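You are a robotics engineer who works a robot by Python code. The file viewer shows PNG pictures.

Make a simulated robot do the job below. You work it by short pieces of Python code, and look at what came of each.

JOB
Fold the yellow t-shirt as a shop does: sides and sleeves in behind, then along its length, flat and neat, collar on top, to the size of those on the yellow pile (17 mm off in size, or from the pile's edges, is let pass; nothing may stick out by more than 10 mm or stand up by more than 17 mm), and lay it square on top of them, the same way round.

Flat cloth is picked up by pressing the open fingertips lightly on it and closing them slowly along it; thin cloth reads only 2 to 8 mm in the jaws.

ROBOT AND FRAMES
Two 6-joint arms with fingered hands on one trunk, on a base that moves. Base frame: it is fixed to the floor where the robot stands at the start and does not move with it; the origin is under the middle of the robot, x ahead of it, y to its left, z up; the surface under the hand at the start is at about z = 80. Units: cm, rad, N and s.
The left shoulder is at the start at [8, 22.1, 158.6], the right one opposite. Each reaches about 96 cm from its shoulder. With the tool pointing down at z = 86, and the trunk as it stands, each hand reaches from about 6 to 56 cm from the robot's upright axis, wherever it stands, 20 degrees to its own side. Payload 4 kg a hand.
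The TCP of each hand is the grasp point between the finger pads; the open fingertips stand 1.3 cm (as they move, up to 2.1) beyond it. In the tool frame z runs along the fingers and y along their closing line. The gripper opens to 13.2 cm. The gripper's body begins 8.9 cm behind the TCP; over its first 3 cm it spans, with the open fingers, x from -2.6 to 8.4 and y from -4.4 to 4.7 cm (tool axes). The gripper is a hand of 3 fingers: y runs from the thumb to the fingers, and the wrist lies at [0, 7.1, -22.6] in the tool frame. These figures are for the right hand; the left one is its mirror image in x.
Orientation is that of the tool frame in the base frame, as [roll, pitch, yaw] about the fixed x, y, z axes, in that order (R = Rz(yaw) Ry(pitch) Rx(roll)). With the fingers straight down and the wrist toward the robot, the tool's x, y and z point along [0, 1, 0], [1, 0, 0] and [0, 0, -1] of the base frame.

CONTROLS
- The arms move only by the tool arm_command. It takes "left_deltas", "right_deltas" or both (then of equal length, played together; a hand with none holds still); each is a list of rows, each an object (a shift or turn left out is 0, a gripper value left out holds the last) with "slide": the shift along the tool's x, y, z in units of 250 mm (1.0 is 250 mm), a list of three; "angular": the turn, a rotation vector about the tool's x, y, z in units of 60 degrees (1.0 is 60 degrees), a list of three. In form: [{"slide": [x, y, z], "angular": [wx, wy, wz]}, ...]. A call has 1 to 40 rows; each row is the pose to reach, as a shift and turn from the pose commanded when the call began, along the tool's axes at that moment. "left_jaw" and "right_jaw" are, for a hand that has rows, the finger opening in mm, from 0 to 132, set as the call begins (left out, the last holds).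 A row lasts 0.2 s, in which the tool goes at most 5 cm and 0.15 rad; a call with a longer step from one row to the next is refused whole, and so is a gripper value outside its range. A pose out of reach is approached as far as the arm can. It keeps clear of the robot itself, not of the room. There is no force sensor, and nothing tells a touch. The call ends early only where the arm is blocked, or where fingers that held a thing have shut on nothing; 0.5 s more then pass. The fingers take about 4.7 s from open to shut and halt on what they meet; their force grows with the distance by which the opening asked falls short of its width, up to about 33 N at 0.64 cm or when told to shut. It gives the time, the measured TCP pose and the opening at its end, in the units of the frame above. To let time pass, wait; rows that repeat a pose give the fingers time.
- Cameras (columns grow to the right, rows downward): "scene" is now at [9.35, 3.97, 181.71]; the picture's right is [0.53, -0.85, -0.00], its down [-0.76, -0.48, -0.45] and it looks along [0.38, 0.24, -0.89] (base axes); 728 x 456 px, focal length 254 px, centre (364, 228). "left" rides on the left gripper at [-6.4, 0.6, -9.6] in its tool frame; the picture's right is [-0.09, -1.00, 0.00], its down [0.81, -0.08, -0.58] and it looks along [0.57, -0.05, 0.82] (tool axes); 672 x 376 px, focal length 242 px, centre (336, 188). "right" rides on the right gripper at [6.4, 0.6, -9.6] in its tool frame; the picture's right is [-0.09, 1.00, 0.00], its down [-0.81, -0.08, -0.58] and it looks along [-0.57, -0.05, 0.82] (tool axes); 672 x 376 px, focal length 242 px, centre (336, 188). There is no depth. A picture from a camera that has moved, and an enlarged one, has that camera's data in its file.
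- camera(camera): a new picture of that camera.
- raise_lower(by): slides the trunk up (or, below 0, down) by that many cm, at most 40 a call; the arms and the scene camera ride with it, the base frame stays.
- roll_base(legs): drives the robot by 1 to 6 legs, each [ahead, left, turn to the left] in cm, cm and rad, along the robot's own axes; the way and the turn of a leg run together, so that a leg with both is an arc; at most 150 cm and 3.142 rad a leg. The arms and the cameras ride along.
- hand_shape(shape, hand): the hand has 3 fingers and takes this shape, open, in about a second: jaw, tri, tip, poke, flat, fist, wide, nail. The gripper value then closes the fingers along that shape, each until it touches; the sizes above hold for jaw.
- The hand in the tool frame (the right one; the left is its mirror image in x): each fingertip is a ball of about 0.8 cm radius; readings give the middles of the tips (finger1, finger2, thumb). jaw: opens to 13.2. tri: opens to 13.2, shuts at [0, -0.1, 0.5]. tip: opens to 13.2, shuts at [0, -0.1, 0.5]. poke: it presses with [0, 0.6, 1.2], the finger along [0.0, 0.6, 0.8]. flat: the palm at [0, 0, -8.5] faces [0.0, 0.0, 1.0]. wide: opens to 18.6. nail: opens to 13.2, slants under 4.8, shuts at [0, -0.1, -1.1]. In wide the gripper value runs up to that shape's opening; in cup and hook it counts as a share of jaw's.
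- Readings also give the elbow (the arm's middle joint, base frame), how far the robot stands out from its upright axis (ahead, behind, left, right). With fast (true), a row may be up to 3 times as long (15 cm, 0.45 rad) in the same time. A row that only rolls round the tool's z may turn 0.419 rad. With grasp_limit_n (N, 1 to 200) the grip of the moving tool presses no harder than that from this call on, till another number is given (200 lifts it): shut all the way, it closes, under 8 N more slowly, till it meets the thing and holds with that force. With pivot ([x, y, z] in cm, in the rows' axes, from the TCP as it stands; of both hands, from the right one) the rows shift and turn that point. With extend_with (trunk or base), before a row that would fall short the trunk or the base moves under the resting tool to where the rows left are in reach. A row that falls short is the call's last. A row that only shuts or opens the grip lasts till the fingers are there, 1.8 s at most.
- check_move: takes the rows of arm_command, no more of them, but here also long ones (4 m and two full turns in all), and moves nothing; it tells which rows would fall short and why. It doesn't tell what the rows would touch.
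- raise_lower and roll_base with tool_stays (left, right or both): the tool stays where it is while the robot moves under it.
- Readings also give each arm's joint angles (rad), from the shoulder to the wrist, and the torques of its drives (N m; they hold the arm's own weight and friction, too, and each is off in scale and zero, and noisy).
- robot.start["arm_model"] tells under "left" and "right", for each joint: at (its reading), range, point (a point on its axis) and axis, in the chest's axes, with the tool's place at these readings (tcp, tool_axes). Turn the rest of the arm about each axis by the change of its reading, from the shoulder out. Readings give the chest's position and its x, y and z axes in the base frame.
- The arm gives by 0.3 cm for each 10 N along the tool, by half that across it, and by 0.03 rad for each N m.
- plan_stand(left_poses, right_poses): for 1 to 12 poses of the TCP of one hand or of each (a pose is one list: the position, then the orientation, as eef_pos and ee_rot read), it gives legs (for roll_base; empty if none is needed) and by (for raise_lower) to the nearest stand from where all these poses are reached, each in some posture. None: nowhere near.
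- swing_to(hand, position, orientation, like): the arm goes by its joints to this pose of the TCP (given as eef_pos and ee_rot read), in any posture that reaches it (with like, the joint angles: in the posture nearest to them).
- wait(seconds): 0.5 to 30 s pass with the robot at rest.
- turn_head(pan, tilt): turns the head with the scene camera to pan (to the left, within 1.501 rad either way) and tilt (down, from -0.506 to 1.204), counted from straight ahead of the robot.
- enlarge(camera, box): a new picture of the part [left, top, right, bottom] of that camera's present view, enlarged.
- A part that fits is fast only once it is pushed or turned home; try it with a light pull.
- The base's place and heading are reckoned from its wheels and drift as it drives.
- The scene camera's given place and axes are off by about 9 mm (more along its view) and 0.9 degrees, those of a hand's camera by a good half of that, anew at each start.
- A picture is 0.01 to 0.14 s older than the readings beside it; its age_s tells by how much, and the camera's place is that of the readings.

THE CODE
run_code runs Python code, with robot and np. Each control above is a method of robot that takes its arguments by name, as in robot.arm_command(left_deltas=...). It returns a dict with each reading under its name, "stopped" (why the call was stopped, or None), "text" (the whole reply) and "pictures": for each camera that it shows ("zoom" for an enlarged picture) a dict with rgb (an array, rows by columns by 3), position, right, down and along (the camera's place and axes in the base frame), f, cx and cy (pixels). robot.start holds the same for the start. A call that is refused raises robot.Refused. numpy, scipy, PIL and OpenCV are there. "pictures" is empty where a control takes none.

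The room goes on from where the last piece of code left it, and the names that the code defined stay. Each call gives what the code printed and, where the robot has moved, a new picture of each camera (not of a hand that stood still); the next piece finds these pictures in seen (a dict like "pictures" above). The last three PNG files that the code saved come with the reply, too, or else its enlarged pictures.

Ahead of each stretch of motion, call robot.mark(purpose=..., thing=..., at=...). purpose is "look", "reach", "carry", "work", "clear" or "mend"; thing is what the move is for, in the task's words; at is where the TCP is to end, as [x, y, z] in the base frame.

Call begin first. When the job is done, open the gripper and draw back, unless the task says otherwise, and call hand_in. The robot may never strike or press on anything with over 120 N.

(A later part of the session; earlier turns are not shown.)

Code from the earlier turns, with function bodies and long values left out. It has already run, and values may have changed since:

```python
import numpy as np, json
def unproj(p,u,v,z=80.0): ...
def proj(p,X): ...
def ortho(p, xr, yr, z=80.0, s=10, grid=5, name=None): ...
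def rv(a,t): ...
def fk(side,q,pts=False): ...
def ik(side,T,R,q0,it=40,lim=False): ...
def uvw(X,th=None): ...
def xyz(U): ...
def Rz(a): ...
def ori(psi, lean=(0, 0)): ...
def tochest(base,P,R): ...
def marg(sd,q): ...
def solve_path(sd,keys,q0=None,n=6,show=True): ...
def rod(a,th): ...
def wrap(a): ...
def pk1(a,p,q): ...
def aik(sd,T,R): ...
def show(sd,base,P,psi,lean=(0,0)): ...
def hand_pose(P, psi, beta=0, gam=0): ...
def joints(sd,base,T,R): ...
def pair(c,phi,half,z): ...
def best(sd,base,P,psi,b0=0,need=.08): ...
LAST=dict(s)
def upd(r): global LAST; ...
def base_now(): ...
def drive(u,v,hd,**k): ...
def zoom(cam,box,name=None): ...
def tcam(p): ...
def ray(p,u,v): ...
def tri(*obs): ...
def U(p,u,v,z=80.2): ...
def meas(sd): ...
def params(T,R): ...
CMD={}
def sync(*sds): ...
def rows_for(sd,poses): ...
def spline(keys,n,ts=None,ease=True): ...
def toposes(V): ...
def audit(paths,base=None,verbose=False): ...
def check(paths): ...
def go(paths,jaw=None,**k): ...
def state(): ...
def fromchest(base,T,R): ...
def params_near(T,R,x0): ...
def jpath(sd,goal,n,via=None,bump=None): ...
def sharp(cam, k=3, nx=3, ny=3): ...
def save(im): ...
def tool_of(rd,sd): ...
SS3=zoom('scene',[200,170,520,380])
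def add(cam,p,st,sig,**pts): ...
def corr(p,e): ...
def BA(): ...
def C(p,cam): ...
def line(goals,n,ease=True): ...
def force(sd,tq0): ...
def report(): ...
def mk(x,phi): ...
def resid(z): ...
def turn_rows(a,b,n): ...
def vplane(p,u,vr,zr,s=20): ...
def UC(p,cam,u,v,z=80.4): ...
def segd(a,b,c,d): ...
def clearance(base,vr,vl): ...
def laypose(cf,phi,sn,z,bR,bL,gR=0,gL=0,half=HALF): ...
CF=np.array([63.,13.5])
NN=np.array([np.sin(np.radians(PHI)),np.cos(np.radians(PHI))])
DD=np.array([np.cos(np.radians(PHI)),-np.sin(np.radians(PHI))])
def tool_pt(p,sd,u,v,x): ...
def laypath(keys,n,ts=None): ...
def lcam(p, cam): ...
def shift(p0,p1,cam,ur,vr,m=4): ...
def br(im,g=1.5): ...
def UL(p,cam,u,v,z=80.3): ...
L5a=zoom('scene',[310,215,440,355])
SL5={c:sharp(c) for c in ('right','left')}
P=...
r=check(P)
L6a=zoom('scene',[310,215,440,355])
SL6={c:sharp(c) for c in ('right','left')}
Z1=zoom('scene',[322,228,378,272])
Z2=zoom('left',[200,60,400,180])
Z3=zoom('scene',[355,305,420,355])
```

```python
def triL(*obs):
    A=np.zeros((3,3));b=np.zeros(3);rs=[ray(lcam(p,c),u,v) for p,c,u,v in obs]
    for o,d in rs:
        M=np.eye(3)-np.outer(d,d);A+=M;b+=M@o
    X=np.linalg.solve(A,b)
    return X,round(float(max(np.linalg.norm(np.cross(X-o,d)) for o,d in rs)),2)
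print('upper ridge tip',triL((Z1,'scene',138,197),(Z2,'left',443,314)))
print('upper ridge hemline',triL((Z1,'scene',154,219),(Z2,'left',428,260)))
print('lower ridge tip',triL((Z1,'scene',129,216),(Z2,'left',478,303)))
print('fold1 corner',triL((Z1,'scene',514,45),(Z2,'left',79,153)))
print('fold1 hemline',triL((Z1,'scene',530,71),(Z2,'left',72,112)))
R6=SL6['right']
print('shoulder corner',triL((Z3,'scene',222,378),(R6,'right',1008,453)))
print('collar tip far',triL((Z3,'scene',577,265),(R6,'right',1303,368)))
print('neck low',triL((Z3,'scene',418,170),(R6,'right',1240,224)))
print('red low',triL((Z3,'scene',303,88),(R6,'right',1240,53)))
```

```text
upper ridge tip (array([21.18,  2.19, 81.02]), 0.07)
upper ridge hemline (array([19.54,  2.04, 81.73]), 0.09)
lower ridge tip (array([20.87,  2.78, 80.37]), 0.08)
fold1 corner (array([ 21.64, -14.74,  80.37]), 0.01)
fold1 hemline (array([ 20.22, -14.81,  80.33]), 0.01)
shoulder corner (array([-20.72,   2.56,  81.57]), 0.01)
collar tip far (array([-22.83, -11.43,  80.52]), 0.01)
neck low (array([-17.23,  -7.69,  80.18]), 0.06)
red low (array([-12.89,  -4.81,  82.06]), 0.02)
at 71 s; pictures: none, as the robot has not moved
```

```python
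def LT(a,m): return CF-a*DD-m*NN
def bpose(c,psi,z,half,beta=0,gR=0,gL=0,dR=0,dL=0):
    x=np.array([np.cos(np.radians(psi+90)),np.sin(np.radians(psi+90))]) # tool x (to the right)
    return {'right':np.r_[np.array(c)+half*x,z,psi+dR,beta,gR],'left':np.r_[np.array(c)-half*x,z,psi+dL,beta,gL]}
CB=LT(.2,-5.85);print(CB,bpose(CB,-160,81.5,6.3))
Bn=base_now()
for half,gR,gL in [(6.3,0,0),(6.3,-4,0),(6.3,-4,4),(6.3,-7,4),(6.3,-7,7),(6.3,-10,10)]:
    g=bpose(CB,-160,95,half,0,gR,gL)
    P={sd:jpath(sd,list(g[sd]),20) for sd in g}
    print(half,gR,gL,[joints(sd,Bn,*hand_pose(g[sd][:3],*g[sd][3:]))[0] for sd in g],clearance(Bn,g['right'],g['left']))
    r=robot.check_move(**{sd+'_deltas':rows_for(sd,toposes(V)) for sd,V in P.items()});print('   ',[l for l in r['text'].split('\n') if 'fingertips' not in l])
```

```text
[65.19  8.07] {'right': array([  67.34,    2.15,   81.5 , -160.  ,    0.  ,    0.  ]), 'left': array([  63.03,   13.99,   81.5 , -160.  ,    0.  ,    0.  ])}
6.3 0 0 [array([-0.27, -0.08,  1.93,  0.05, -1.16,  3.06]), array([-0.67, -0.01,  1.85, -0.58, -1.45, -2.18])] (np.float64(12.6), [-0.06, 0.0, 0.56, 0.0])
    ['right hand would fall short: row 18, 19, 20 (row 18: joint 6 at its end (1 is at the shoulder); short by 0.9 cm and 0.052 rad; no clear posture reaches the last pose from here; it does with the base 7.1 cm ahead and 7.1 to the left; it does with the tool turned by [-0.209, -0.14, 0.0] rad about the base axes; with extend_with the robot looks for a place from which the rows are in reach)']
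6.3 -4 0 [array([-0.22, -0.07,  1.92,  0.14, -1.16,  3.03]), array([-0.67, -0.01,  1.85, -0.58, -1.45, -2.18])] (np.float64(13.4), [-0.03, 0.0, 0.56, 0.0])
    ['right hand would fall short: row 20 (row 20: joint 6 at its end (1 is at the shoulder); short by 0.6 cm and 0.035 rad; the last pose is in reach with the trunk moved by 5.0 cm; with extend_with the robot looks for a place from which the rows are in reach)']
6.3 -4 4 [array([-0.22, -0.07,  1.92,  0.14, -1.16,  3.03]), array([-0.65, -0.05,  1.89, -0.54, -1.39, -2.16])] (np.float64(14.2), [-0.03, 0.0, 0.61, 0.0])
    ['right hand would fall short: row 20 (row 20: joint 6 at its end (1 is at the shoulder); short by 0.6 cm and 0.035 rad; the last pose is in reach with the trunk moved by 5.0 cm; with extend_with the robot looks for a place from which the rows are in reach)']
6.3 -7 4 [array([-0.19, -0.07,  1.91,  0.21, -1.17,  3.01]), array([-0.65, -0.05,  1.89, -0.54, -1.39, -2.16])] (np.float64(14.8), [-0.01, 0.0, 0.61, 0.0])
    ['every row is in reach']
6.3 -7 7 [array([-0.19, -0.07,  1.91,  0.21, -1.17,  3.01]), array([-0.63, -0.07,  1.92, -0.51, -1.35, -2.14])] (np.float64(15.4), [-0.01, 0.0, 0.65, 0.0])
    ['every row is in reach']
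6.3 -10 10 [array([-0.15, -0.07,  1.9 ,  0.28, -1.18,  3.  ]), array([-0.61, -0.1 ,  1.94, -0.48, -1.3 , -2.13])] (np.float64(16.6), [0.01, 0.0, 0.63, 0.0])
    ['every row is in reach']
at 71 s; pictures: scene
```

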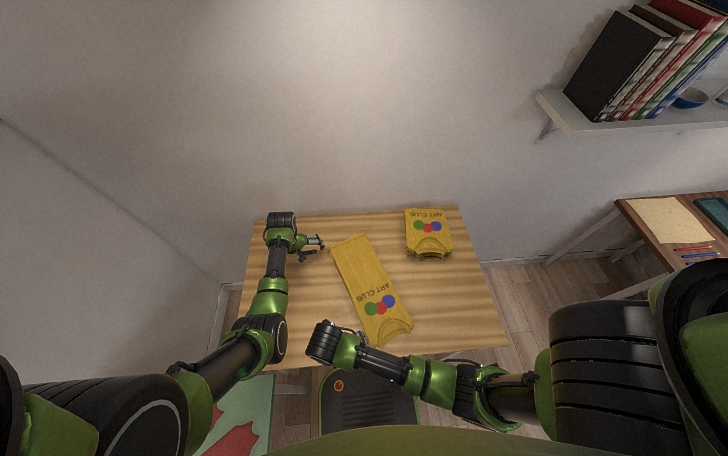

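```python
PSI_P=-185.5;E1=np.array([np.cos(np.radians(-5.5)),np.sin(np.radians(-5.5))]);PF=np.array([94.5,-19.4])
def evalstand(b,dR=8,gR=-4,gL=3,show=False):
    w=9
    for s_,z_,be in [(-27,107,0),(-20,103,0),(-10,95,0),(-1.5,88,6),(0,88,6),(-1,93,0)]:
        g=bpose(PF+s_*E1,PSI_P,z_,6.3,be,gR,gL,dR)
        for sd in g:
            q,ov=joints(sd,b,*hand_pose(g[sd][:3],*g[sd][3:]));m=min(marg(sd,q),(q[2]-.35)/3)-ov
            if sd=='right' and q[5]<0: m=min(m,-.1)
            w=min(w,m)
            if show: print(sd,s_,q,round(m,2))
        if show: print('  clr',clearance(b,g['right'],g['left'])[0])
    return w
res=sorted([(round(evalstand((u,v,h,zc)),3),u,v,h,zc) for u in (19,21,23) for v in (-4,0,4,8,12) for h in (-10,-15,-20,-25,-30) for zc in (131,135,139)],reverse=True)
print(res[:25])
print([r for r in res if r[1]==21][:10])
# wall: where the left wall meets the far wall, and the foot of the far wall
W=zoom('scene',[190,255,260,330]);save(br(W['rgb']))
W2=zoom('scene',[470,225,560,285]);save(br(W2['rgb']))
```

```text
[(np.float64(-0.048), 23, 12, -20, 131), (np.float64(-0.049), 23, 8, -15, 135), (np.float64(-0.049), 23, 8, -20, 135), (np.float64(-0.073), 23, 4, -10, 139), (np.float64(-0.079), 23, 4, -15, 139), (np.float64(-0.08), 21, 8, -15, 131), (np.float64(-0.081), 23, 8, -20, 131), (np.float64(-0.084), 23, 12, -15, 131), (np.float64(-0.093), 23, 8, -15, 131), (np.float64(-0.103), 23, 4, -10, 135), (np.float64(-0.103), 21, 4, -15, 135), (np.float64(-0.105), 23, 4, -15, 135), (np.float64(-0.105), 23, 4, -20, 135), (np.float64(-0.113), 21, 8, -20, 131), (np.float64(-0.123), 19, 4, -15, 131), (np.float64(-0.124), 21, 4, -20, 131), (np.float64(-0.125), 21, 0, -10, 135), (np.float64(-0.125), 19, 0, -10, 135), (np.float64(-0.126), 23, 0, -10, 135), (np.float64(-0.127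), 21, 0, -15, 135), (np.float64(-0.128), 23, 8, -10, 131), (np.float64(-0.128), 21, 4, -15, 131), (np.float64(-0.128), 21, -4, -15, 131), (np.float64(-0.129), 23, 4, -20, 131), (np.float64(-0.129), 23, 0, -15, 135)]
[(np.float64(-0.08), 21, 8, -15, 131), (np.float64(-0.103), 21, 4, -15, 135), (np.float64(-0.113), 21, 8, -20, 131), (np.float64(-0.124), 21, 4, -20, 131), (np.float64(-0.125), 21, 0, -10, 135), (np.float64(-0.127), 21, 0, -15, 135), (np.float64(-0.128), 21, 4, -15, 131), (np.float64(-0.128), 21, -4, -15, 131), (np.float64(-0.129), 21, 4, -10, 131), (np.float64(-0.129), 21, -4, -10, 131)]
at 71 s; pictures: v036.png, v037.png
```

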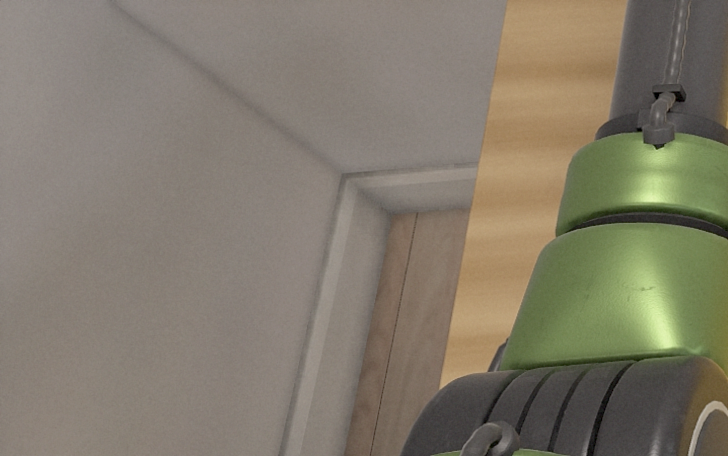

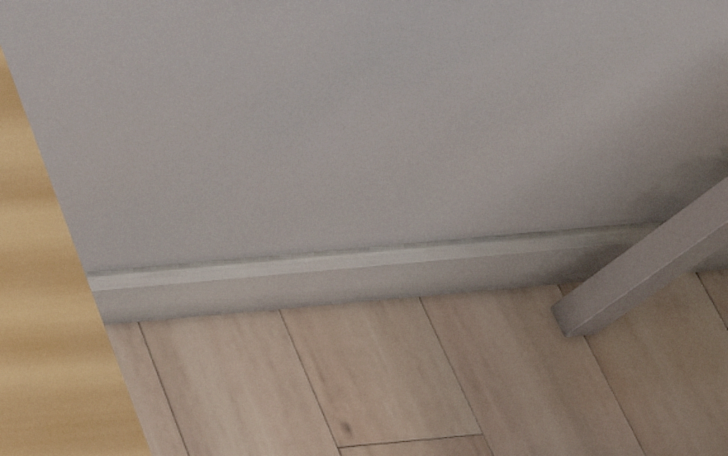

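```python
print('wall foot',UC(W,'scene',392,213,0),UC(W2,'scene',280,310,0),UC(W2,'scene',420,297,0))
for h_ in (6,8,10): print(h_,UC(W2,'scene',280,277,h_),UC(W2,'scene',280,259,h_))
evalstand((22,8,-18,134),show=True)
def evalstand2(b,dR,gR,gL,dL,sgn,be_end=4,show=False):
    w=9
    for s_,z_,be in [(-26,106,0),(-20,102,0),(-10,95,0),(-1.5,88,be_end),(0,88,be_end),(-1,93,0)]:
        g=bpose(PF+s_*E1,PSI_P,z_,6.3,be,gR,gL,dR,dL)
        for sd in g:
            q,ov=joints(sd,b,*hand_pose(g[sd][:3],*g[sd][3:]));m=min(marg(sd,q),(q[2]-.3)/3)-ov
            if q[5]*(sgn if sd=='right' else -1)<0: m=min(m,-.2)
            w=min(w,m)
            if show: print(sd,s_,q,round(m,2))
    return w
for dR in (-8,0):
    res=sorted([(round(float(evalstand2((u,v,h,zc),dR,-2,2,0,-1)),3),u,v,h,zc) for u in (16,19,22) for v in (-4,-8,-12,-16) for h in (0,-10,-20,-30) for zc in (131,136,141)],reverse=True)
    print('other side',dR,res[:12])
for dR,gR in ((15,-4),(15,-10),(20,-6)):
    res=sorted([(round(float(evalstand2((u,v,h,zc),dR,gR,0,0,1)),3),u,v,h,zc) for u in (21,23) for v in (0,4,8) for h in (-10,-15,-20) for zc in (132,136)],reverse=True)
    print('same side',dR,gR,res[:6])
```

```text
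wall foot [ 99.6 102.3   0. ] [ 99.3  -97.73   0.  ] [  99.34 -111.89    0.  ]
6 [100.22 -95.28   6.  ] [102.05 -96.02   6.  ]
8 [ 99.38 -94.     8.  ] [101.2  -94.73   8.  ]
10 [ 98.55 -92.72  10.  ] [100.34 -93.45  10.  ]
right -27 [-0.06  0.43  2.23  0.27 -1.98  3.06] -0.06
left -27 [-0.65  0.51  2.07 -0.53 -1.99 -2.62] 0.02
  clr 14.0
right -20 [-0.08  0.47  1.97  0.23 -1.77  3.02] -0.01
left -20 [-0.54  0.52  1.87 -0.43 -1.8  -2.6 ] 0.21
  clr 14.0
right -10 [-0.11  0.57  1.51  0.21 -1.42  2.96] 0.05
left -10 [-0.41  0.58  1.49 -0.35 -1.46 -2.56] 0.38
  clr 14.0
right -1.5 [-0.13  0.89  0.73  0.2  -1.06  2.89] 0.11
left -1.5 [-0.31  0.84  0.84 -0.27 -1.15 -2.54] 0.16
  clr 13.8
right 0 [-0.13  0.99  0.55  0.21 -0.98  2.87] 0.07
left 0 [-0.3   0.9   0.71 -0.28 -1.09 -2.54] 0.12
  clr 13.8
right -1 [-0.12  0.82  1.    0.22 -1.16  2.91] 0.09
left -1 [-0.33  0.79  1.06 -0.32 -1.23 -2.56] 0.24
  clr 14.0
other side -8 [(0.164, 22, -8, -10, 141), (0.149, 22, -12, -10, 141), (0.126, 22, -12, 0, 141), (0.121, 22, -4, -10, 141), (0.102, 22, -16, 0, 141), (0.09, 19, -8, -10, 136), (0.089, 19, -4, -10, 136), (0.08, 22, -16, -10, 141), (0.075, 19, -12, -10, 136), (0.067, 22, -4, -10, 136), (0.057, 22, -8, 0, 141), (0.057, 19, -16, -10, 136)]
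other side 0 [(0.148, 22, -12, -10, 141), (0.124, 22, -12, 0, 141), (0.102, 22, -16, 0, 141), (0.08, 22, -16, -10, 141), (0.075, 19, -12, -10, 136), (0.073, 22, -8, -10, 141), (0.071, 19, -16, 0, 136), (0.068, 19, -12, 0, 136), (0.057, 19, -16, -10, 136), (0.056, 19, -8, -10, 136), (0.05, 22, -8, -10, 136), (0.05, 19, -16, 0, 141)]
same side 15 -4 [(0.049, 23, 8, -20, 136), (0.048, 23, 8, -15, 136), (-0.001, 21, 8, -15, 132), (-0.006, 21, 8, -20, 132), (-0.009, 21, 4, -15, 136), (-0.01, 23, 4, -10, 136)]
same side 15 -10 [(-0.009, 23, 8, -15, 136), (-0.057, 21, 8, -15, 132), (-0.059, 23, 8, -20, 132), (-0.065, 21, 4, -15, 136), (-0.066, 23, 4, -20, 136), (-0.067, 23, 8, -15, 132)]
same side 20 -6 [(0.055, 23, 8, -15, 136), (0.029, 21, 4, -15, 136), (0.027, 23, 4, -20, 136), (0.023, 23, 4, -10, 136), (0.023, 23, 4, -15, 136), (-0.012, 21, 8, -15, 132)]
at 71 s; pictures: none, as the robot has not moved
```

```python
def keysB(be_end=3):
    return [(CB,200,81.5,0),(CB,200,90,0),(CB+[1.5,-3],196,101,-5),(np.array([68,-7]),185,106,-10),(PF-26*E1,174.5,106,-10),(PF-20*E1,174.5,102,-5),(PF-10*E1,174.5,95,0),(PF-1.5*E1,174.5,88,be_end),(PF,174.5,88,be_end),(PF-E1,174.5,93,0)]
def evalB(b,dR=0,gR=-2,gL=2,show=False):
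    w=9
    for c,psi,z_,be in keysB():
        g=bpose(c,psi,z_,6.3,be,gR,gL,dR)
        for sd in g:
            q,ov=joints(sd,b,*hand_pose(g[sd][:3],*g[sd][3:]));m=min(marg(sd,q),(q[2]-.3)/3)-ov
            if q[5]>0: m=min(m,-.2)
            w=min(w,m)
            if show: print(sd,c,z_,q,round(m,2))
        if show: print('  clr',clearance(b,g['right'],g['left'])[0])
    return w
def legclr(u,v,h):
    p=Rz(-np.radians(h))[:2,:2]@(np.array([40.7,-33.4])-[u,v]);d=np.abs(p)-np.array([24-9,23-9]);return np.linalg.norm(np.maximum(d,0))-9
for dR in (0,-5):
    res=sorted([(round(float(evalB((u,v,h,zc),dR)),3),u,v,h,zc,round(float(legclr(u,v,h)),1)) for u in (17,19,21) for v in (-3,-6,-9,-12) for h in (0,-5,-10,-15) for zc in (132,136,140) if legclr(u,v,h)>3],reverse=True)
    print(dR,res[:12])
```

```text
0 [(0.081, 19, -9, -5, 140, 3.1), (0.075, 19, -9, -10, 140, 3.3), (0.07, 17, -9, -5, 136, 4.5), (0.066, 19, -9, -5, 136, 3.1), (0.063, 17, -9, -10, 136, 4.9), (0.056, 19, -9, 0, 136, 3.4), (0.04, 17, -9, -5, 132, 4.5), (0.038, 17, -12, -10, 136, 3.4), (0.037, 19, -6, -10, 140, 5.4), (0.034, 21, -6, -10, 140, 4.2), (0.03, 17, -6, -10, 136, 6.8), (0.029, 19, -9, 0, 132, 3.4)]
-5 [(0.087, 21, -6, -5, 140, 4.5), (0.086, 19, -6, -10, 140, 5.4), (0.084, 19, -9, -5, 140, 3.1), (0.08, 19, -6, -5, 136, 5.5), (0.08, 17, -9, -5, 132, 4.5), (0.075, 19, -9, 0, 132, 3.4), (0.075, 19, -9, -10, 140, 3.3), (0.073, 17, -6, -10, 136, 6.8), (0.071, 17, -9, -5, 136, 4.5), (0.066, 19, -9, -5, 136, 3.1), (0.062, 19, -3, -10, 140, 7.8), (0.061, 21, -6, 0, 136, 5.2)]
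at 71 s; pictures: none, as the robot has not moved
```

```python
print('leg foot',[UC(SS3,'scene',*p,0) for p in [(547,408),(545,395),(556,406)]])
pb=robot.enlarge(camera='scene',box=[300,335,470,440])['pictures']['zoom']
save(br(ortho(C(pb,'scene'),(20,50),(-45,45),z=31,s=12,grid=5)))
save(br(ortho(C(SS3,'scene'),(25,60),(-55,-15),z=0,s=16,grid=5)))
evalB((20,-7,-7,139),-4,show=True)
```

```text
leg foot [array([ 42.4, -34. ,   0. ]), array([ 45.47, -34.29,   0.  ]), array([ 42.64, -36.48,   0.  ])]
right [65.19  8.07] 81.5 [-0.81  0.2   1.52 -0.27 -1.08 -2.67] 0.33
left [65.19  8.07] 81.5 [ 0.05 -0.34  2.08 -0.27 -1.1  -2.66] 0.34
  clr 13.4
right [65.19  8.07] 90 [-0.81  0.24  1.72 -0.24 -1.31 -2.74] 0.27
left [65.19  8.07] 90 [ 0.05 -0.3   2.3  -0.25 -1.35 -2.73] 0.27
  clr 13.4
right [66.69  5.07] 101 [-0.77  0.29  1.98 -0.28 -1.53 -2.79] 0.21
left [66.69  5.07] 101 [-0.07 -0.12  2.5  -0.3  -1.63 -2.8 ] 0.07
  clr 13.3
right [68 -7] 106 [-0.57  0.2   2.26 -0.3  -1.63 -2.86] 0.15
left [68 -7] 106 [-0.41  0.08  2.44 -0.44 -1.72 -2.76] 0.13
  clr 13.3
right [ 68.62 -16.91] 106 [-0.35  0.14  2.36 -0.28 -1.66 -2.88] 0.12
left [ 68.62 -16.91] 106 [-0.57  0.21  2.26 -0.42 -1.67 -2.75] 0.25
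  clr 13.3
right [ 74.59 -17.48] 102 [-0.29  0.24  2.09 -0.21 -1.57 -2.88] 0.12
left [ 74.59 -17.48] 102 [-0.47  0.3   2.   -0.31 -1.57 -2.76] 0.25
  clr 13.3
right [ 84.55 -18.44] 95 [-0.23  0.43  1.59 -0.15 -1.34 -2.88] 0.12
left [ 84.55 -18.44] 95 [-0.36  0.48  1.51 -0.22 -1.33 -2.76] 0.24
  clr 13.4
right [ 93.01 -19.26] 88 [-0.19  0.69  0.96 -0.14 -1.02 -2.86] 0.14
left [ 93.01 -19.26] 88 [-0.3   0.75  0.85 -0.2  -0.98 -2.74] 0.18
  clr 13.4
right [ 94.5 -19.4] 88 [-0.19  0.75  0.84 -0.14 -0.97 -2.86] 0.15
left [ 94.5 -19.4] 88 [-0.3   0.82  0.72 -0.21 -0.92 -2.73] 0.14
  clr 13.4
right [ 93.5 -19.3] 93 [-0.2   0.67  1.12 -0.14 -1.11 -2.87] 0.13
left [ 93.5 -19.3] 93 [-0.31  0.72  1.04 -0.21 -1.09 -2.76] 0.24
  clr 13.4
at 71 s; pictures: v038.png, v039.png
```

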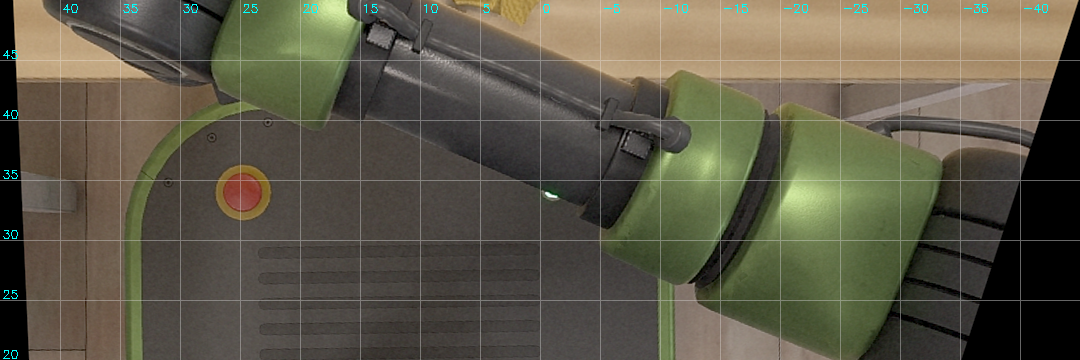

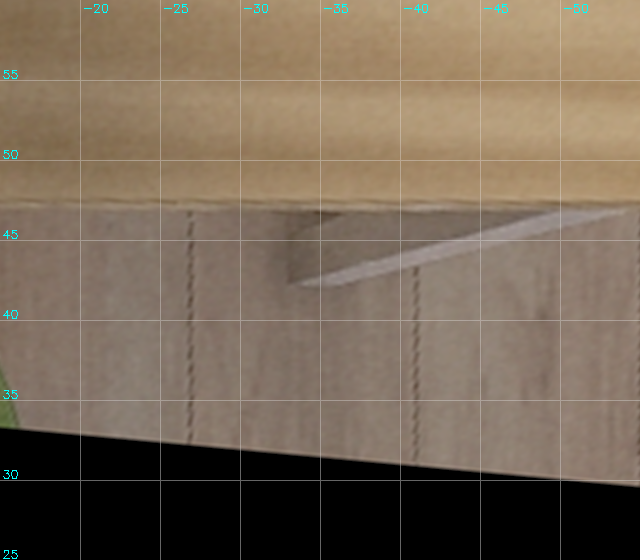

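```python
REF=zoom('scene',[235,195,515,375]);REF['read']=dict(LAST)
robot.mark(purpose='reach',thing='yellow t-shirt',at=[float(a) for a in xyz([67.3,2.2,82])])
r=drive(20,-7,-7);sync();state()
N1=zoom('scene',[170,180,480,380]);save(N1['rgb'])
save(np.hstack([ortho(C(p,'scene'),(36,102),(-42,30),z=80.6,s=12,grid=5) for p in (REF,N1)]))
```

```text
left pinch [ 80.77  -0.65  86.96 -77.11  36.02   0.  ] cmd [ 80.77  -0.65  86.96 -77.11  36.02   0.  ] gap 1.85 
    tips [[-1.17, 1.76, 0.55], [1.22, 1.69, 0.42], [-0.01, -1.84, 0.43]] tq [0.46, 13.15, -0.25, 6.28, 0.18, 0.28, 0.44] q [-0.028, 0.298, 0.0, 1.23, -0.066, -1.552, -1.196]
right pinch [ 44.24  -8.73  86.9  -77.21  36.19  -0.21] cmd [ 44.24  -8.73  86.9  -77.21  36.19  -0.21] gap 1.92 
    tips [[1.19, 1.65, 0.5], [-1.26, 1.66, 0.51], [0.01, -1.88, 0.36]] tq [-0.81, 8.58, -0.4, 4.45, 0.0, -0.13, 0.13] q [-1.157, -0.127, 0.0, 1.737, 0.045, -1.56, 2.386]
base [ 20.32  -7.01  -6.82 149.95] t 72.9
at 73 s; pictures: scene, right, left, v040.png, v041.png
```

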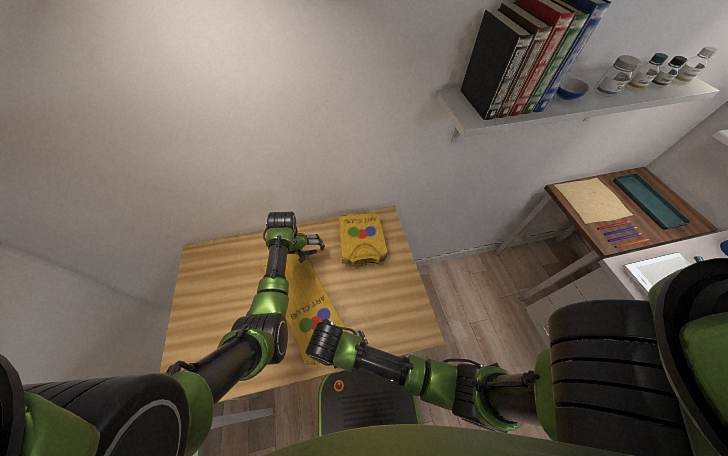

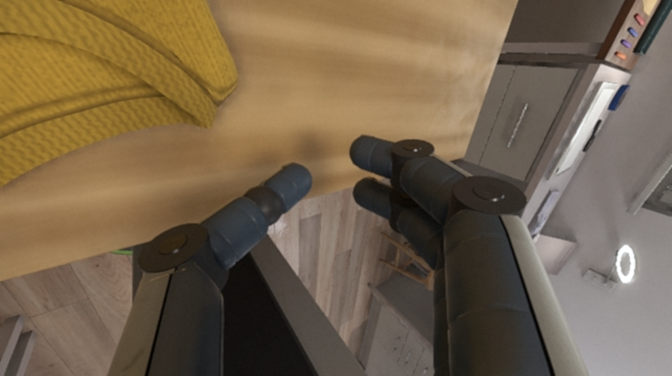

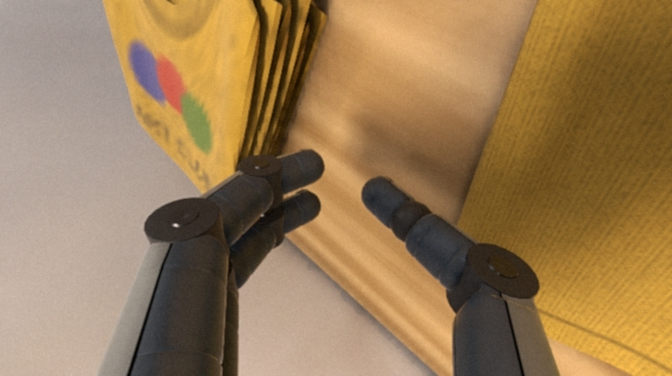

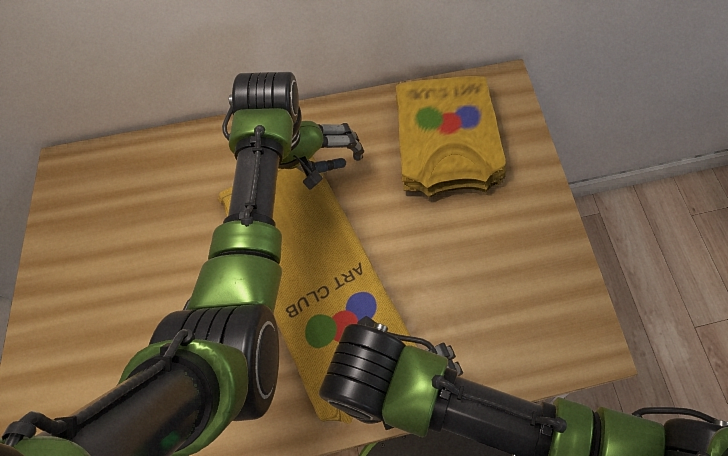

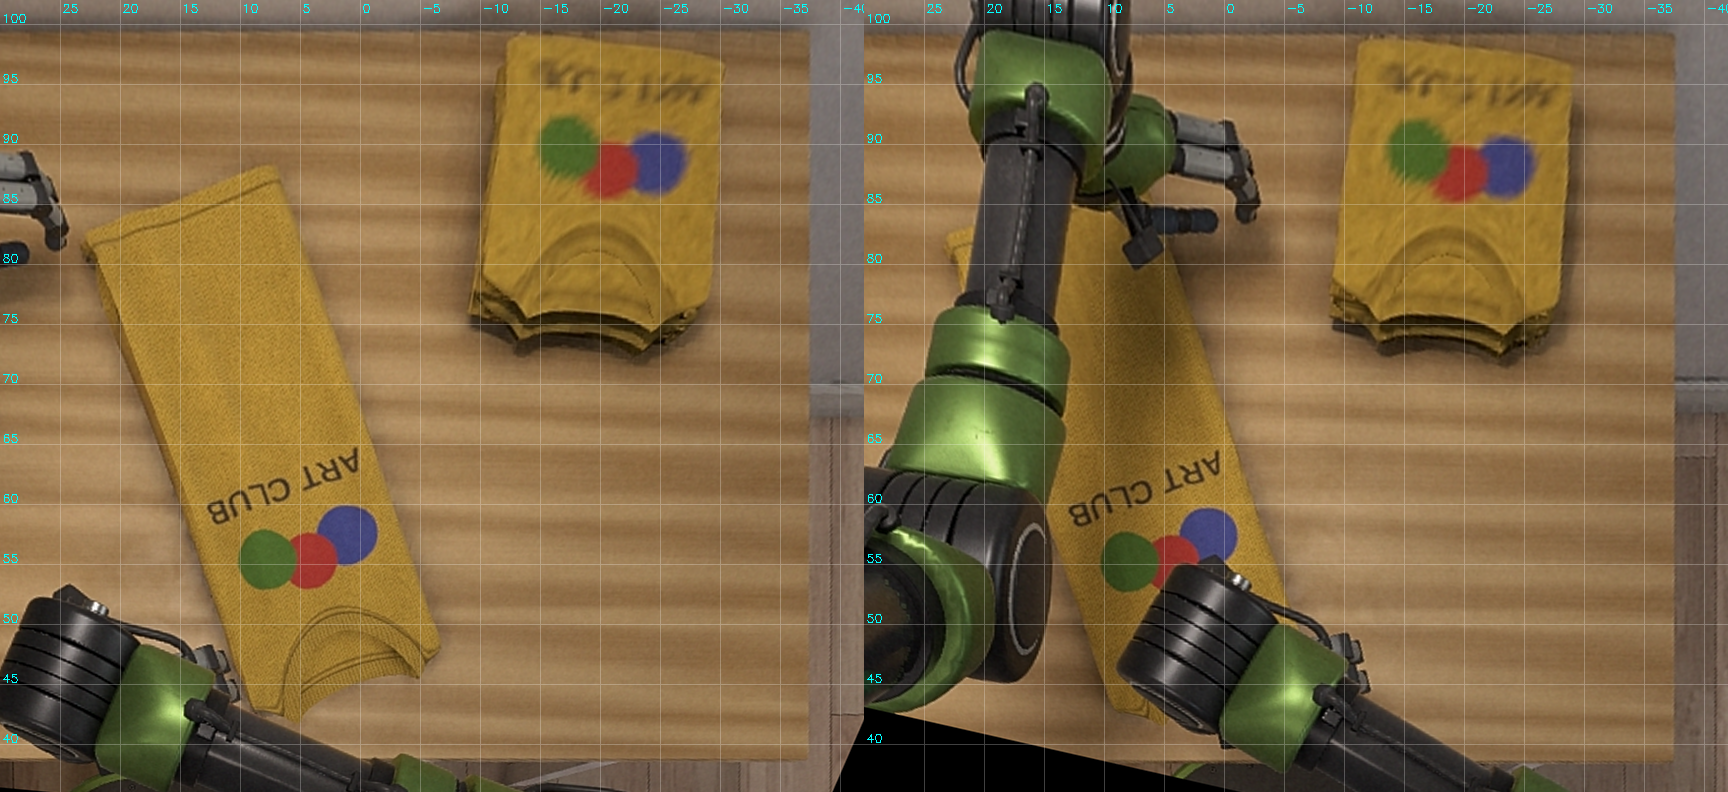

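```python
CB2=CB+[-.15,.1]
GB=bpose(CB2,200,96.3,6.3,0,-2,2,-4);GB['left'][3]-=360
n=36
PB={'right':jpath('right',list(GB['right']),n,bump=[.15,0,.12,0,0,0]),'left':jpath('left',list(GB['left']),n,bump=[0,0,.08,0,0,0])}
Bn=base_now();audit(PB)
for i in range(0,n,3): print(PB['right'][i],PB['left'][i],clearance(Bn,PB['right'][i],PB['left'][i])[0])
r=check(PB)
```

```text
right n 36 step 2.57 cm 0.217 rad min marg 0.31 at 35 over 0.0 dq 0.23 end [-0.82  0.2   1.63 -0.26 -1.19 -2.69]
left n 36 step 1.19 cm 0.070 rad min marg 0.31 at 35 over 0.0 dq 0.07 end [ 0.05 -0.34  2.2  -0.26 -1.21 -2.7 ]
[ 45.46  -8.48  87.27 -75.71  35.63   1.1 ] [ 80.78  -0.61  87.24 -78.59  36.19   0.94] 14.3
[ 49.49  -7.65  88.58 -70.21  34.65   5.7 ] [ 80.65  -0.45  88.12 -83.6   36.47   3.98] 14.0
[ 54.49  -6.31  90.4  -61.06  35.6   11.79] [ 80.11  -0.11  89.01 -90.31  36.13   7.63] 14.0
[ 60.39  -3.86  93.13 -46.27  40.57  18.8 ] [ 78.97   0.53  89.91 -99.19  34.58  11.79] 14.0
[ 65.93   0.11  96.9  -23.02  51.3   22.13] [  77.15    1.61   90.83 -109.72   31.2    15.71] 13.6
[ 69.15   4.97 100.77  21.06  63.88   5.97] [  74.77    3.19   91.8  -120.62   25.86   18.18] 12.9
[ 69.3    8.79 102.89  88.67  60.11 -34.18] [  72.15    5.21   92.87 -130.72   19.25   18.38] 11.9
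[ 67.92   9.78 102.47 126.68  40.37 -44.53] [  69.62    7.44   94.   -139.42   12.6    16.37] 10.9
[ 66.98   8.09 100.7  148.61  21.26 -37.74] [  67.45    9.58   95.09 -146.53    7.08   12.99] 11.9
[ 66.97   5.51  99.02 165.57   8.53 -26.39] [  65.73   11.36   95.92 -151.99    3.29    9.29] 13.2
[ 67.23   3.55  97.82 179.21   2.29 -15.49] [  64.44   12.67   96.35 -155.88    1.17    6.05] 13.9
[ 67.27   2.57  96.86 189.86   0.21  -6.85] [  63.46   13.6    96.39 -158.56    0.26    3.48] 13.7
right hand would fall short: row 19, 20, 21, 22, 23 (row 19: the arm would meet the other arm; short by 0.6 cm and 0.105 rad; the last pose is in reach with the trunk moved by 5.0 cm; with extend_with the robot looks for a place from which the rows are in reach)
left fingertips at the last pose, as now bent (base frame): [[55.4, 28.9, 96.3], [56.8, 26.9, 96.4], [59.0, 29.9, 96.4]]
right fingertips at the last pose, as now bent (base frame): [[63.7, 16.6, 96.3], [62.5, 18.6, 96.4], [66.2, 19.4, 96.5]]
at 73 s; pictures: scene
```

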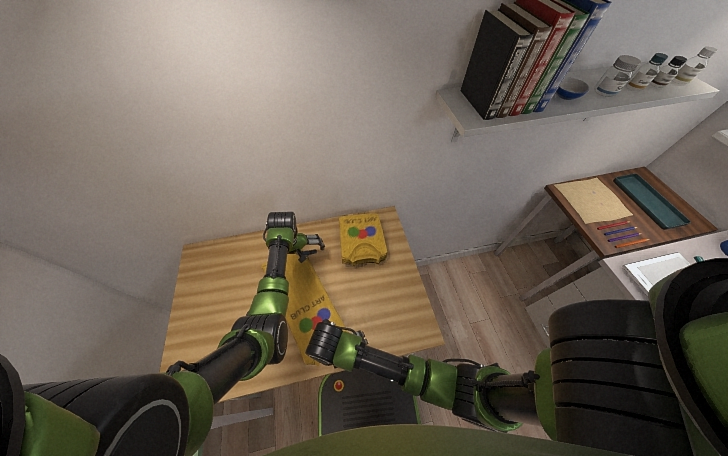

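```python
def jpath2(sd,goal,n,bump,ease=.1,lead=1.):
    b=base_now();q0=joints(sd,b,*CMD[sd])[0];q1=joints(sd,b,*hand_pose(goal[:3],*goal[3:]))[0]
    t=np.minimum(1,np.linspace(0,1,n+1)[1:]*lead);te=t-ease*np.sin(2*np.pi*t)/(2*np.pi)
    Q=q0+te[:,None]*(q1-q0)+np.sin(np.pi*t)[:,None]*np.array(bump);x=params(*CMD[sd])[3:];V=[]
    for q in Q:
        v=params_near(*fromchest(b,*fk(sd,q)),x);x=v[3:];V.append(v)
    return np.array(V)
n=40
PB={'right':jpath2('right',GB['right'],n,[.42,0,.1,0,0,0],.03),'left':jpath2('left',GB['left'],n,[.08,0,.08,0,0,0],.6)}
audit(PB)
for i in range(0,n,4): print(PB['right'][i],PB['left'][i],clearance(Bn,PB['right'][i],PB['left'][i])[0])
r=check(PB)
assert 'every row' in r['text']
go(PB,jaw=34);state()
SB1={c:sharp(c) for c in ('right','left')}
```

```text
right n 40 step 2.57 cm 0.146 rad min marg 0.31 at 39 over 0.0 dq 0.13 end [-0.82  0.2   1.63 -0.26 -1.19 -2.69]
left n 40 step 1.06 cm 0.063 rad min marg 0.31 at 39 over 0.0 dq 0.06 end [ 0.05 -0.34  2.2  -0.26 -1.21 -2.7 ]
[ 46.8   -8.61  87.29 -73.82  35.67   1.92] [ 80.87  -0.31  87.22 -78.08  36.17   0.84] 14.5
[ 56.86  -8.5   89.63 -60.4   37.03  11.03] [ 81.02   1.11  88.27 -82.82  36.47   4.55] 15.9
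[ 65.75  -8.69  92.99 -45.46  43.79  18.28] [ 80.44   2.62  89.34 -90.34  35.74   9.12] 18.7
[ 72.52  -8.43  96.75 -24.59  54.24  18.55] [  78.81    4.3    90.43 -101.12   32.93   14.13] 21.5
[76.58 -7.09 99.95 12.21 63.34  2.18] [  76.12    6.24   91.58 -113.66   27.27   17.81] 23.1
[ 77.77  -4.62 101.7   63.73  61.24 -28.29] [  72.84    8.43   92.84 -125.84   19.48   18.42] 23.6
[ 76.44  -1.71 101.67 100.83  47.61 -42.  ] [  69.61   10.64   94.2  -136.49   11.58   15.89] 23.7
[ 73.46   0.69 100.2  126.66  30.76 -40.28] [  66.94   12.46   95.44 -145.24    5.48   11.63] 22.6
[ 70.13   1.94  98.19 150.46  15.35 -30.63] [  65.01   13.57   96.22 -151.97    1.9     7.38] 20.1
[ 67.77   2.2   96.64 175.77   4.2  -15.7 ] [  63.68   14.01   96.41 -156.94    0.4     4.04] 16.5
right hand would fall short: row 29 (row 29: the arm would meet the other arm; short by 0.7 cm and 4.311 rad; the last pose is in reach with the trunk moved by 5.0 cm; with extend_with the robot looks for a place from which the rows are in reach)
left fingertips at the last pose, as now bent (base frame): [[55.4, 28.9, 96.3], [56.8, 26.9, 96.4], [59.0, 29.9, 96.5]]
right fingertips at the last pose, as now bent (base frame): [[63.7, 16.6, 96.3], [62.5, 18.6, 96.4], [66.2, 19.4, 96.5]]
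Traceback (most recent call last):
  File "code49", line 14, in <module>
    assert 'every row' in r['text']
           ^^^^^^^^^^^^^^^^^^^^^^^^
AssertionError
at 73 s; pictures: scene
```

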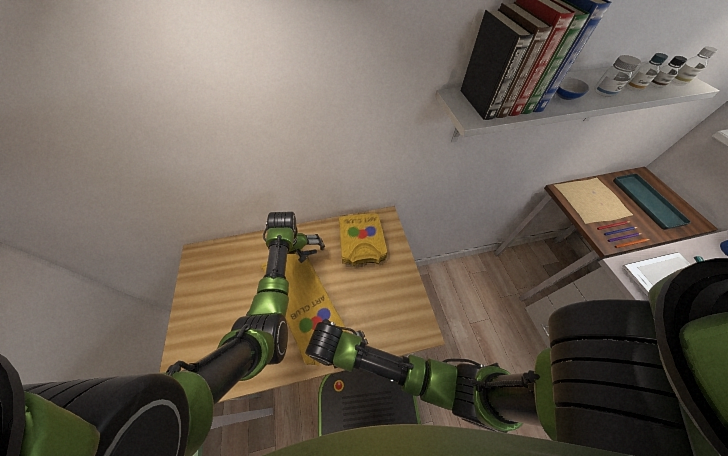

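```python
P1={sd:V[:20] for sd,V in PB.items()};P2={sd:V[20:] for sd,V in PB.items()}
r=check(P1);assert 'every row' in r['text']
go(P1,jaw=34)
r=check(P2);assert 'every row' in r['text']
go(P2);state()
SB1={c:sharp(c) for c in ('right','left')}
save(np.hstack([ortho(lcam(SB1[c],c),(-28,26),(-22,8),z=80.9,s=18,grid=2) for c in ('left','right')]))
```

```text
every row is in reach
left fingertips at the last pose, as now bent (base frame): [[67.9, 24.2, 92.8], [70.1, 23.7, 93.5], [70.0, 27.1, 92.0]]
right fingertips at the last pose, as now bent (base frame): [[76.1, 15.2, 102.9], [77.8, 13.6, 103.3], [76.2, 12.9, 99.9]]
every row is in reach
left fingertips at the last pose, as now bent (base frame): [[54.8, 28.5, 96.3], [56.1, 26.5, 96.4], [59.7, 30.3, 96.5]]
right fingertips at the last pose, as now bent (base frame): [[63.0, 16.2, 96.3], [61.8, 18.2, 96.4], [66.8, 19.8, 96.5]]
left pinch [  62.84   14.09   96.28 -160.07   -0.09    2.12] cmd [  62.9    14.1    96.31 -160.     -0.      2.  ] gap 3.41 
    tips [[-1.25, 2.52, 0.47], [1.29, 2.54, 0.48], [0.03, -2.63, 0.38]] tq [0.47, 1.59, -0.17, 7.06, -0.27, 0.91, 0.51] q [0.051, -0.337, 0.0, 2.197, -0.255, -1.206, -2.702]
right pinch [  67.17    2.17   96.29 -163.91   -0.09   -1.78] cmd [  67.19    2.25   96.3  -164.     -0.     -2.  ] gap 3.43 
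    tips [[1.17, 2.42, 0.47], [-1.23, 2.55, 0.49], [0.01, -2.57, 0.4]] tq [0.31, 17.07, -0.36, 5.21, 0.01, 0.35, 0.01] q [-0.817, 0.209, 0.0, 1.63, -0.26, -1.183, -2.698]
base [ 20.33  -7.    -6.82 149.95] t 82.7
at 83 s; pictures: scene, right, left, v042.png
```

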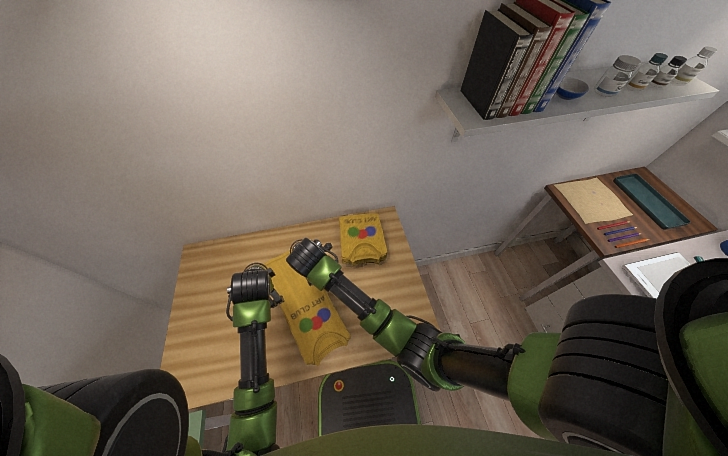

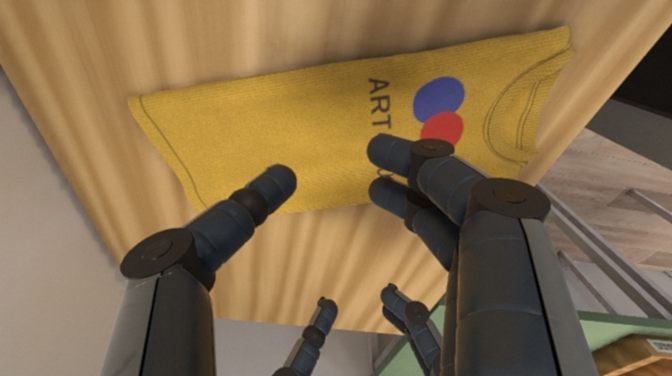

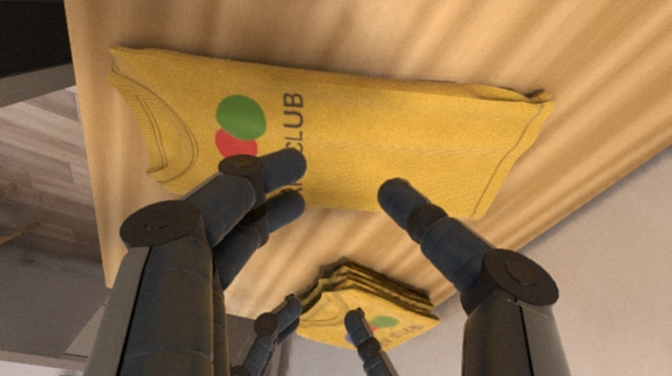

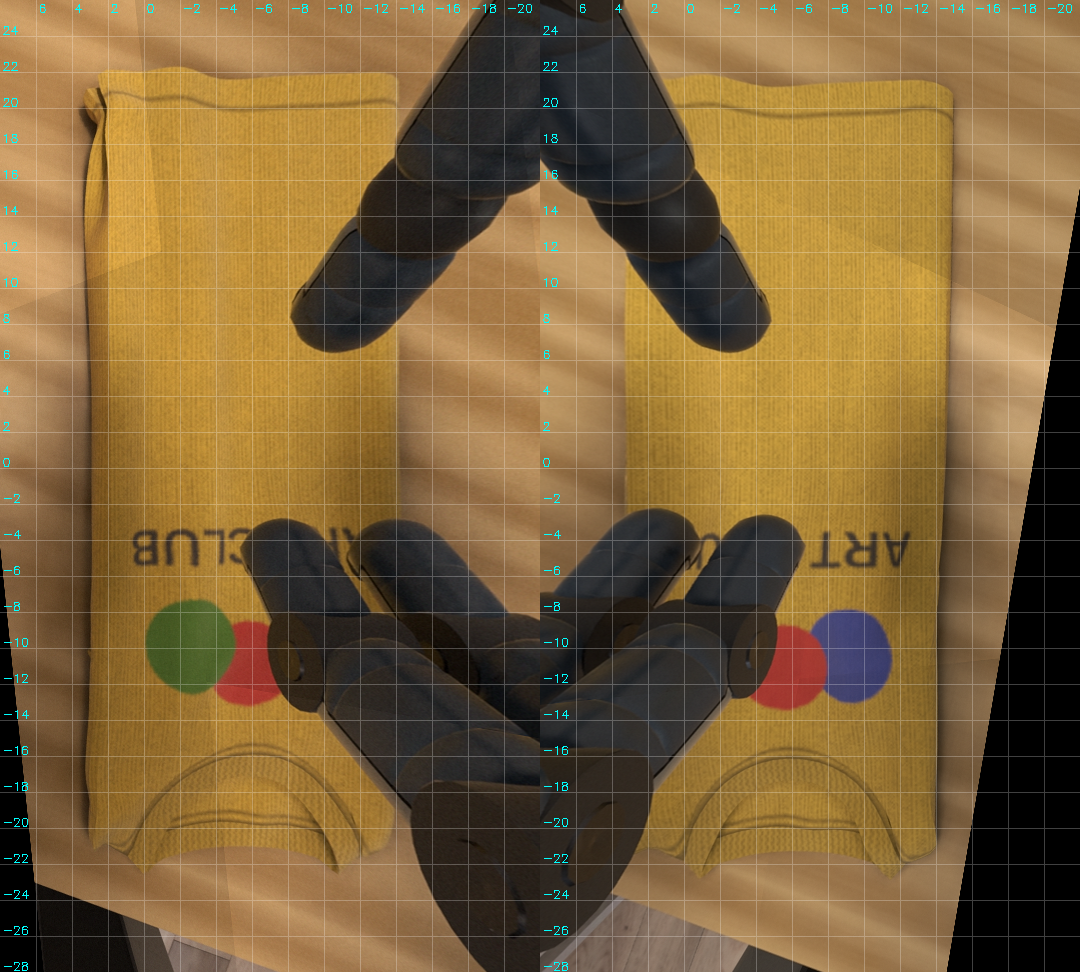

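```python
CB3=LT(.3,-5.75)
robot.mark(purpose='reach',thing='yellow t-shirt',at=[float(a) for a in xyz(bpose(CB3,200,81.8,6.35)['right'][:3])])
upd(robot.raise_lower(by=-11));sync()
GA=bpose(CB3,200,82.0,6.35,0,-1.5,1.5,-4);GA['left'][3]-=360;GA={sd:list(v) for sd,v in GA.items()}
P=line(GA,5);audit(P);r=check(P);assert 'every row' in r['text']
go(P);TQ0={sd:np.array(LAST[sd+'_joint torques']) for sd in GA};report()
for sd in GA: GA[sd][2]=81.4
go(line(GA,2));report()
todo=[sd for sd in GA if force(sd,TQ0[sd])<2.5]
for i in range(3):
    if not todo: break
    for sd in todo: GA[sd][2]-=.2
    go(line({sd:GA[sd] for sd in todo},1));report()
    todo=[sd for sd in todo if force(sd,TQ0[sd])<2.5]
SB2={c:sharp(c) for c in ('right','left')}
```

```text
right n 5 step 1.05 cm 0.002 rad min marg 0.31 at 0 over 0.0 dq 0.03 end [-0.82  0.2   1.54 -0.28 -1.1  -2.67]
left n 5 step 1.04 cm 0.003 rad min marg 0.31 at 0 over 0.0 dq 0.03 end [ 0.04 -0.35  2.1  -0.28 -1.12 -2.67]
every row is in reach
left fingertips at the last pose, as now bent (base frame): [[55.0, 28.7, 82.0], [56.3, 26.7, 82.1], [59.9, 30.6, 82.1]]
right fingertips at the last pose, as now bent (base frame): [[63.2, 16.3, 82.0], [62.0, 18.4, 82.1], [67.0, 19.9, 82.1]]
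right cmd z 82.00 z 81.95 F -0.0 gap 3.43 [[1.17, 2.42, 0.47], [-1.23, 2.55, 0.49], [0.01, -2.57, 0.4]] [-0.5, 16.95, -0.14, 4.74, -0.19, 0.39, 0.12]
left cmd z 82.00 z 82.01 F -0.0 gap 3.41 [[-1.25, 2.52, 0.47], [1.29, 2.54, 0.48], [0.03, -2.63, 0.38]] [-0.18, 2.24, -0.23, 6.6, -0.37, 0.77, 0.43]
right cmd z 81.40 z 81.39 F 0.0 gap 3.43 [[1.17, 2.42, 0.47], [-1.23, 2.55, 0.49], [0.01, -2.57, 0.4]] [-0.13, 16.27, -0.4, 5.01, -0.18, 0.33, 0.13]
left cmd z 81.40 z 81.38 F 0.2 gap 3.41 [[-1.25, 2.52, 0.47], [1.29, 2.54, 0.48], [0.03, -2.63, 0.38]] [0.6, 1.3, -0.24, 6.72, -0.33, 0.78, 0.44]
right cmd z 81.20 z 81.20 F 2.3 gap 3.43 [[1.17, 2.42, 0.47], [-1.23, 2.55, 0.49], [0.01, -2.57, 0.4]] [0.46, 15.35, -0.48, 4.03, -0.08, 0.16, -0.03]
left cmd z 81.20 z 81.27 F 1.0 gap 3.43 [[-1.25, 2.52, 0.47], [1.29, 2.54, 0.48], [0.03, -2.63, 0.38]] [0.32, 2.22, -0.18, 6.22, -0.15, 0.75, 0.46]
right cmd z 81.00 z 81.16 F 4.5 gap 3.38 [[1.17, 2.4, 0.5], [-1.23, 2.55, 0.49], [0.01, -2.57, 0.4]] [0.11, 14.24, 0.03, 3.08, -0.07, 0.05, -0.05]
left cmd z 81.00 z 81.18 F 3.9 gap 3.46 [[-1.25, 2.52, 0.47], [1.29, 2.54, 0.48], [0.03, -2.63, 0.38]] [0.17, 0.87, -0.32, 5.33, 0.07, 0.48, 0.53]
at 88 s; pictures: scene, right, left, 352_zoom.png, 353_zoom.png, 354_zoom.png
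```

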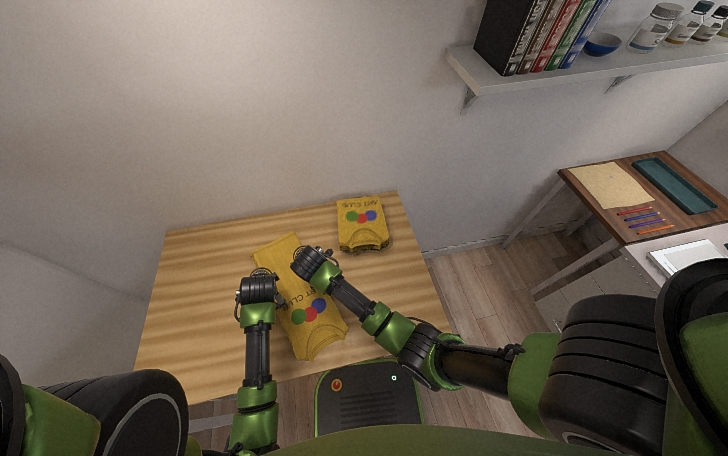

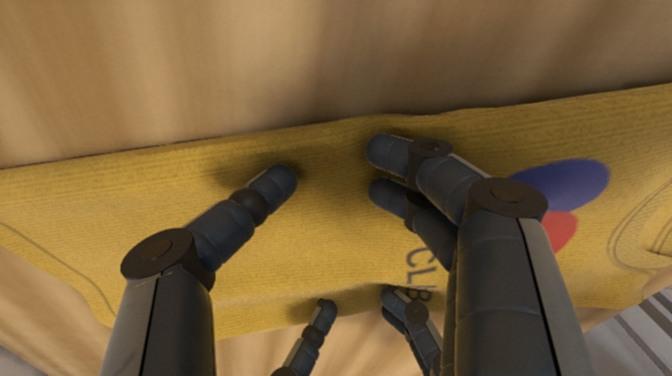

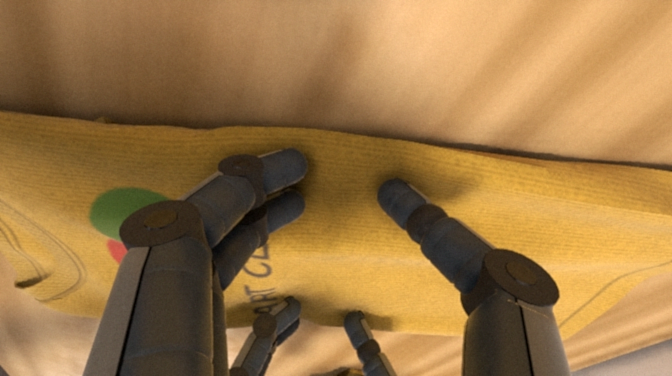

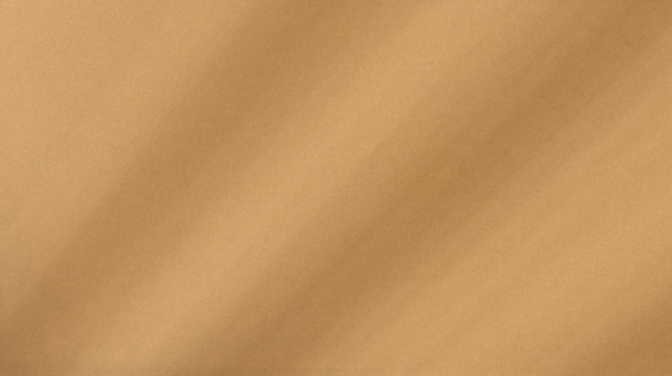

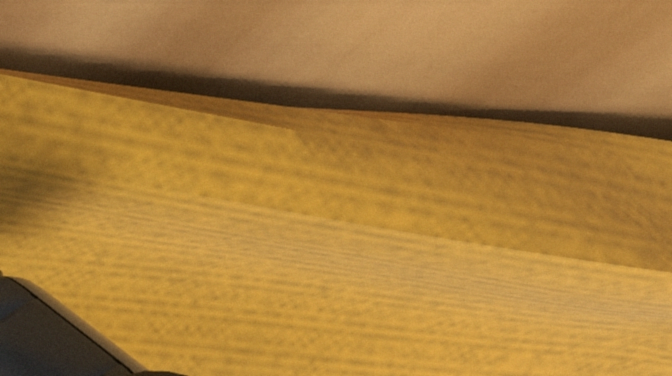

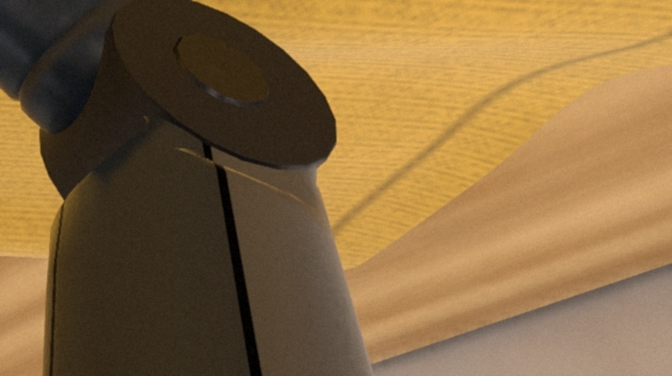

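```python
robot.mark(purpose='work',thing='yellow t-shirt',at=[float(a) for a in xyz([GA['right'][0],GA['right'][1],81.7])])
r=go({sd:np.array([GA[sd]]*8,float) for sd in GA},jaw=0,grasp_limit_n=7);report()
SB3={c:sharp(c) for c in ('right','left')}
save(br(np.vstack([SB3['right']['rgb'][200:1050,400:1600],SB3['left']['rgb'][200:1050,400:1600]]),1.2))
```

```text
right cmd z 81.00 z 81.17 F 3.4 gap 0.23 [[1.17, 1.09, 0.56], [-1.18, 0.89, 0.54], [0.0, -0.91, 0.45]] [0.26, 14.24, -0.26, 3.5, -0.13, 0.26, 0.03]
left cmd z 81.00 z 81.24 F 4.3 gap 0.21 [[-1.18, 0.79, 0.56], [1.22, 0.78, 0.68], [-0.04, -1.24, 0.35]] [0.54, 0.53, -0.34, 4.87, -0.28, 0.48, 0.44]
at 92 s; pictures: scene, right, left, v043.png
```

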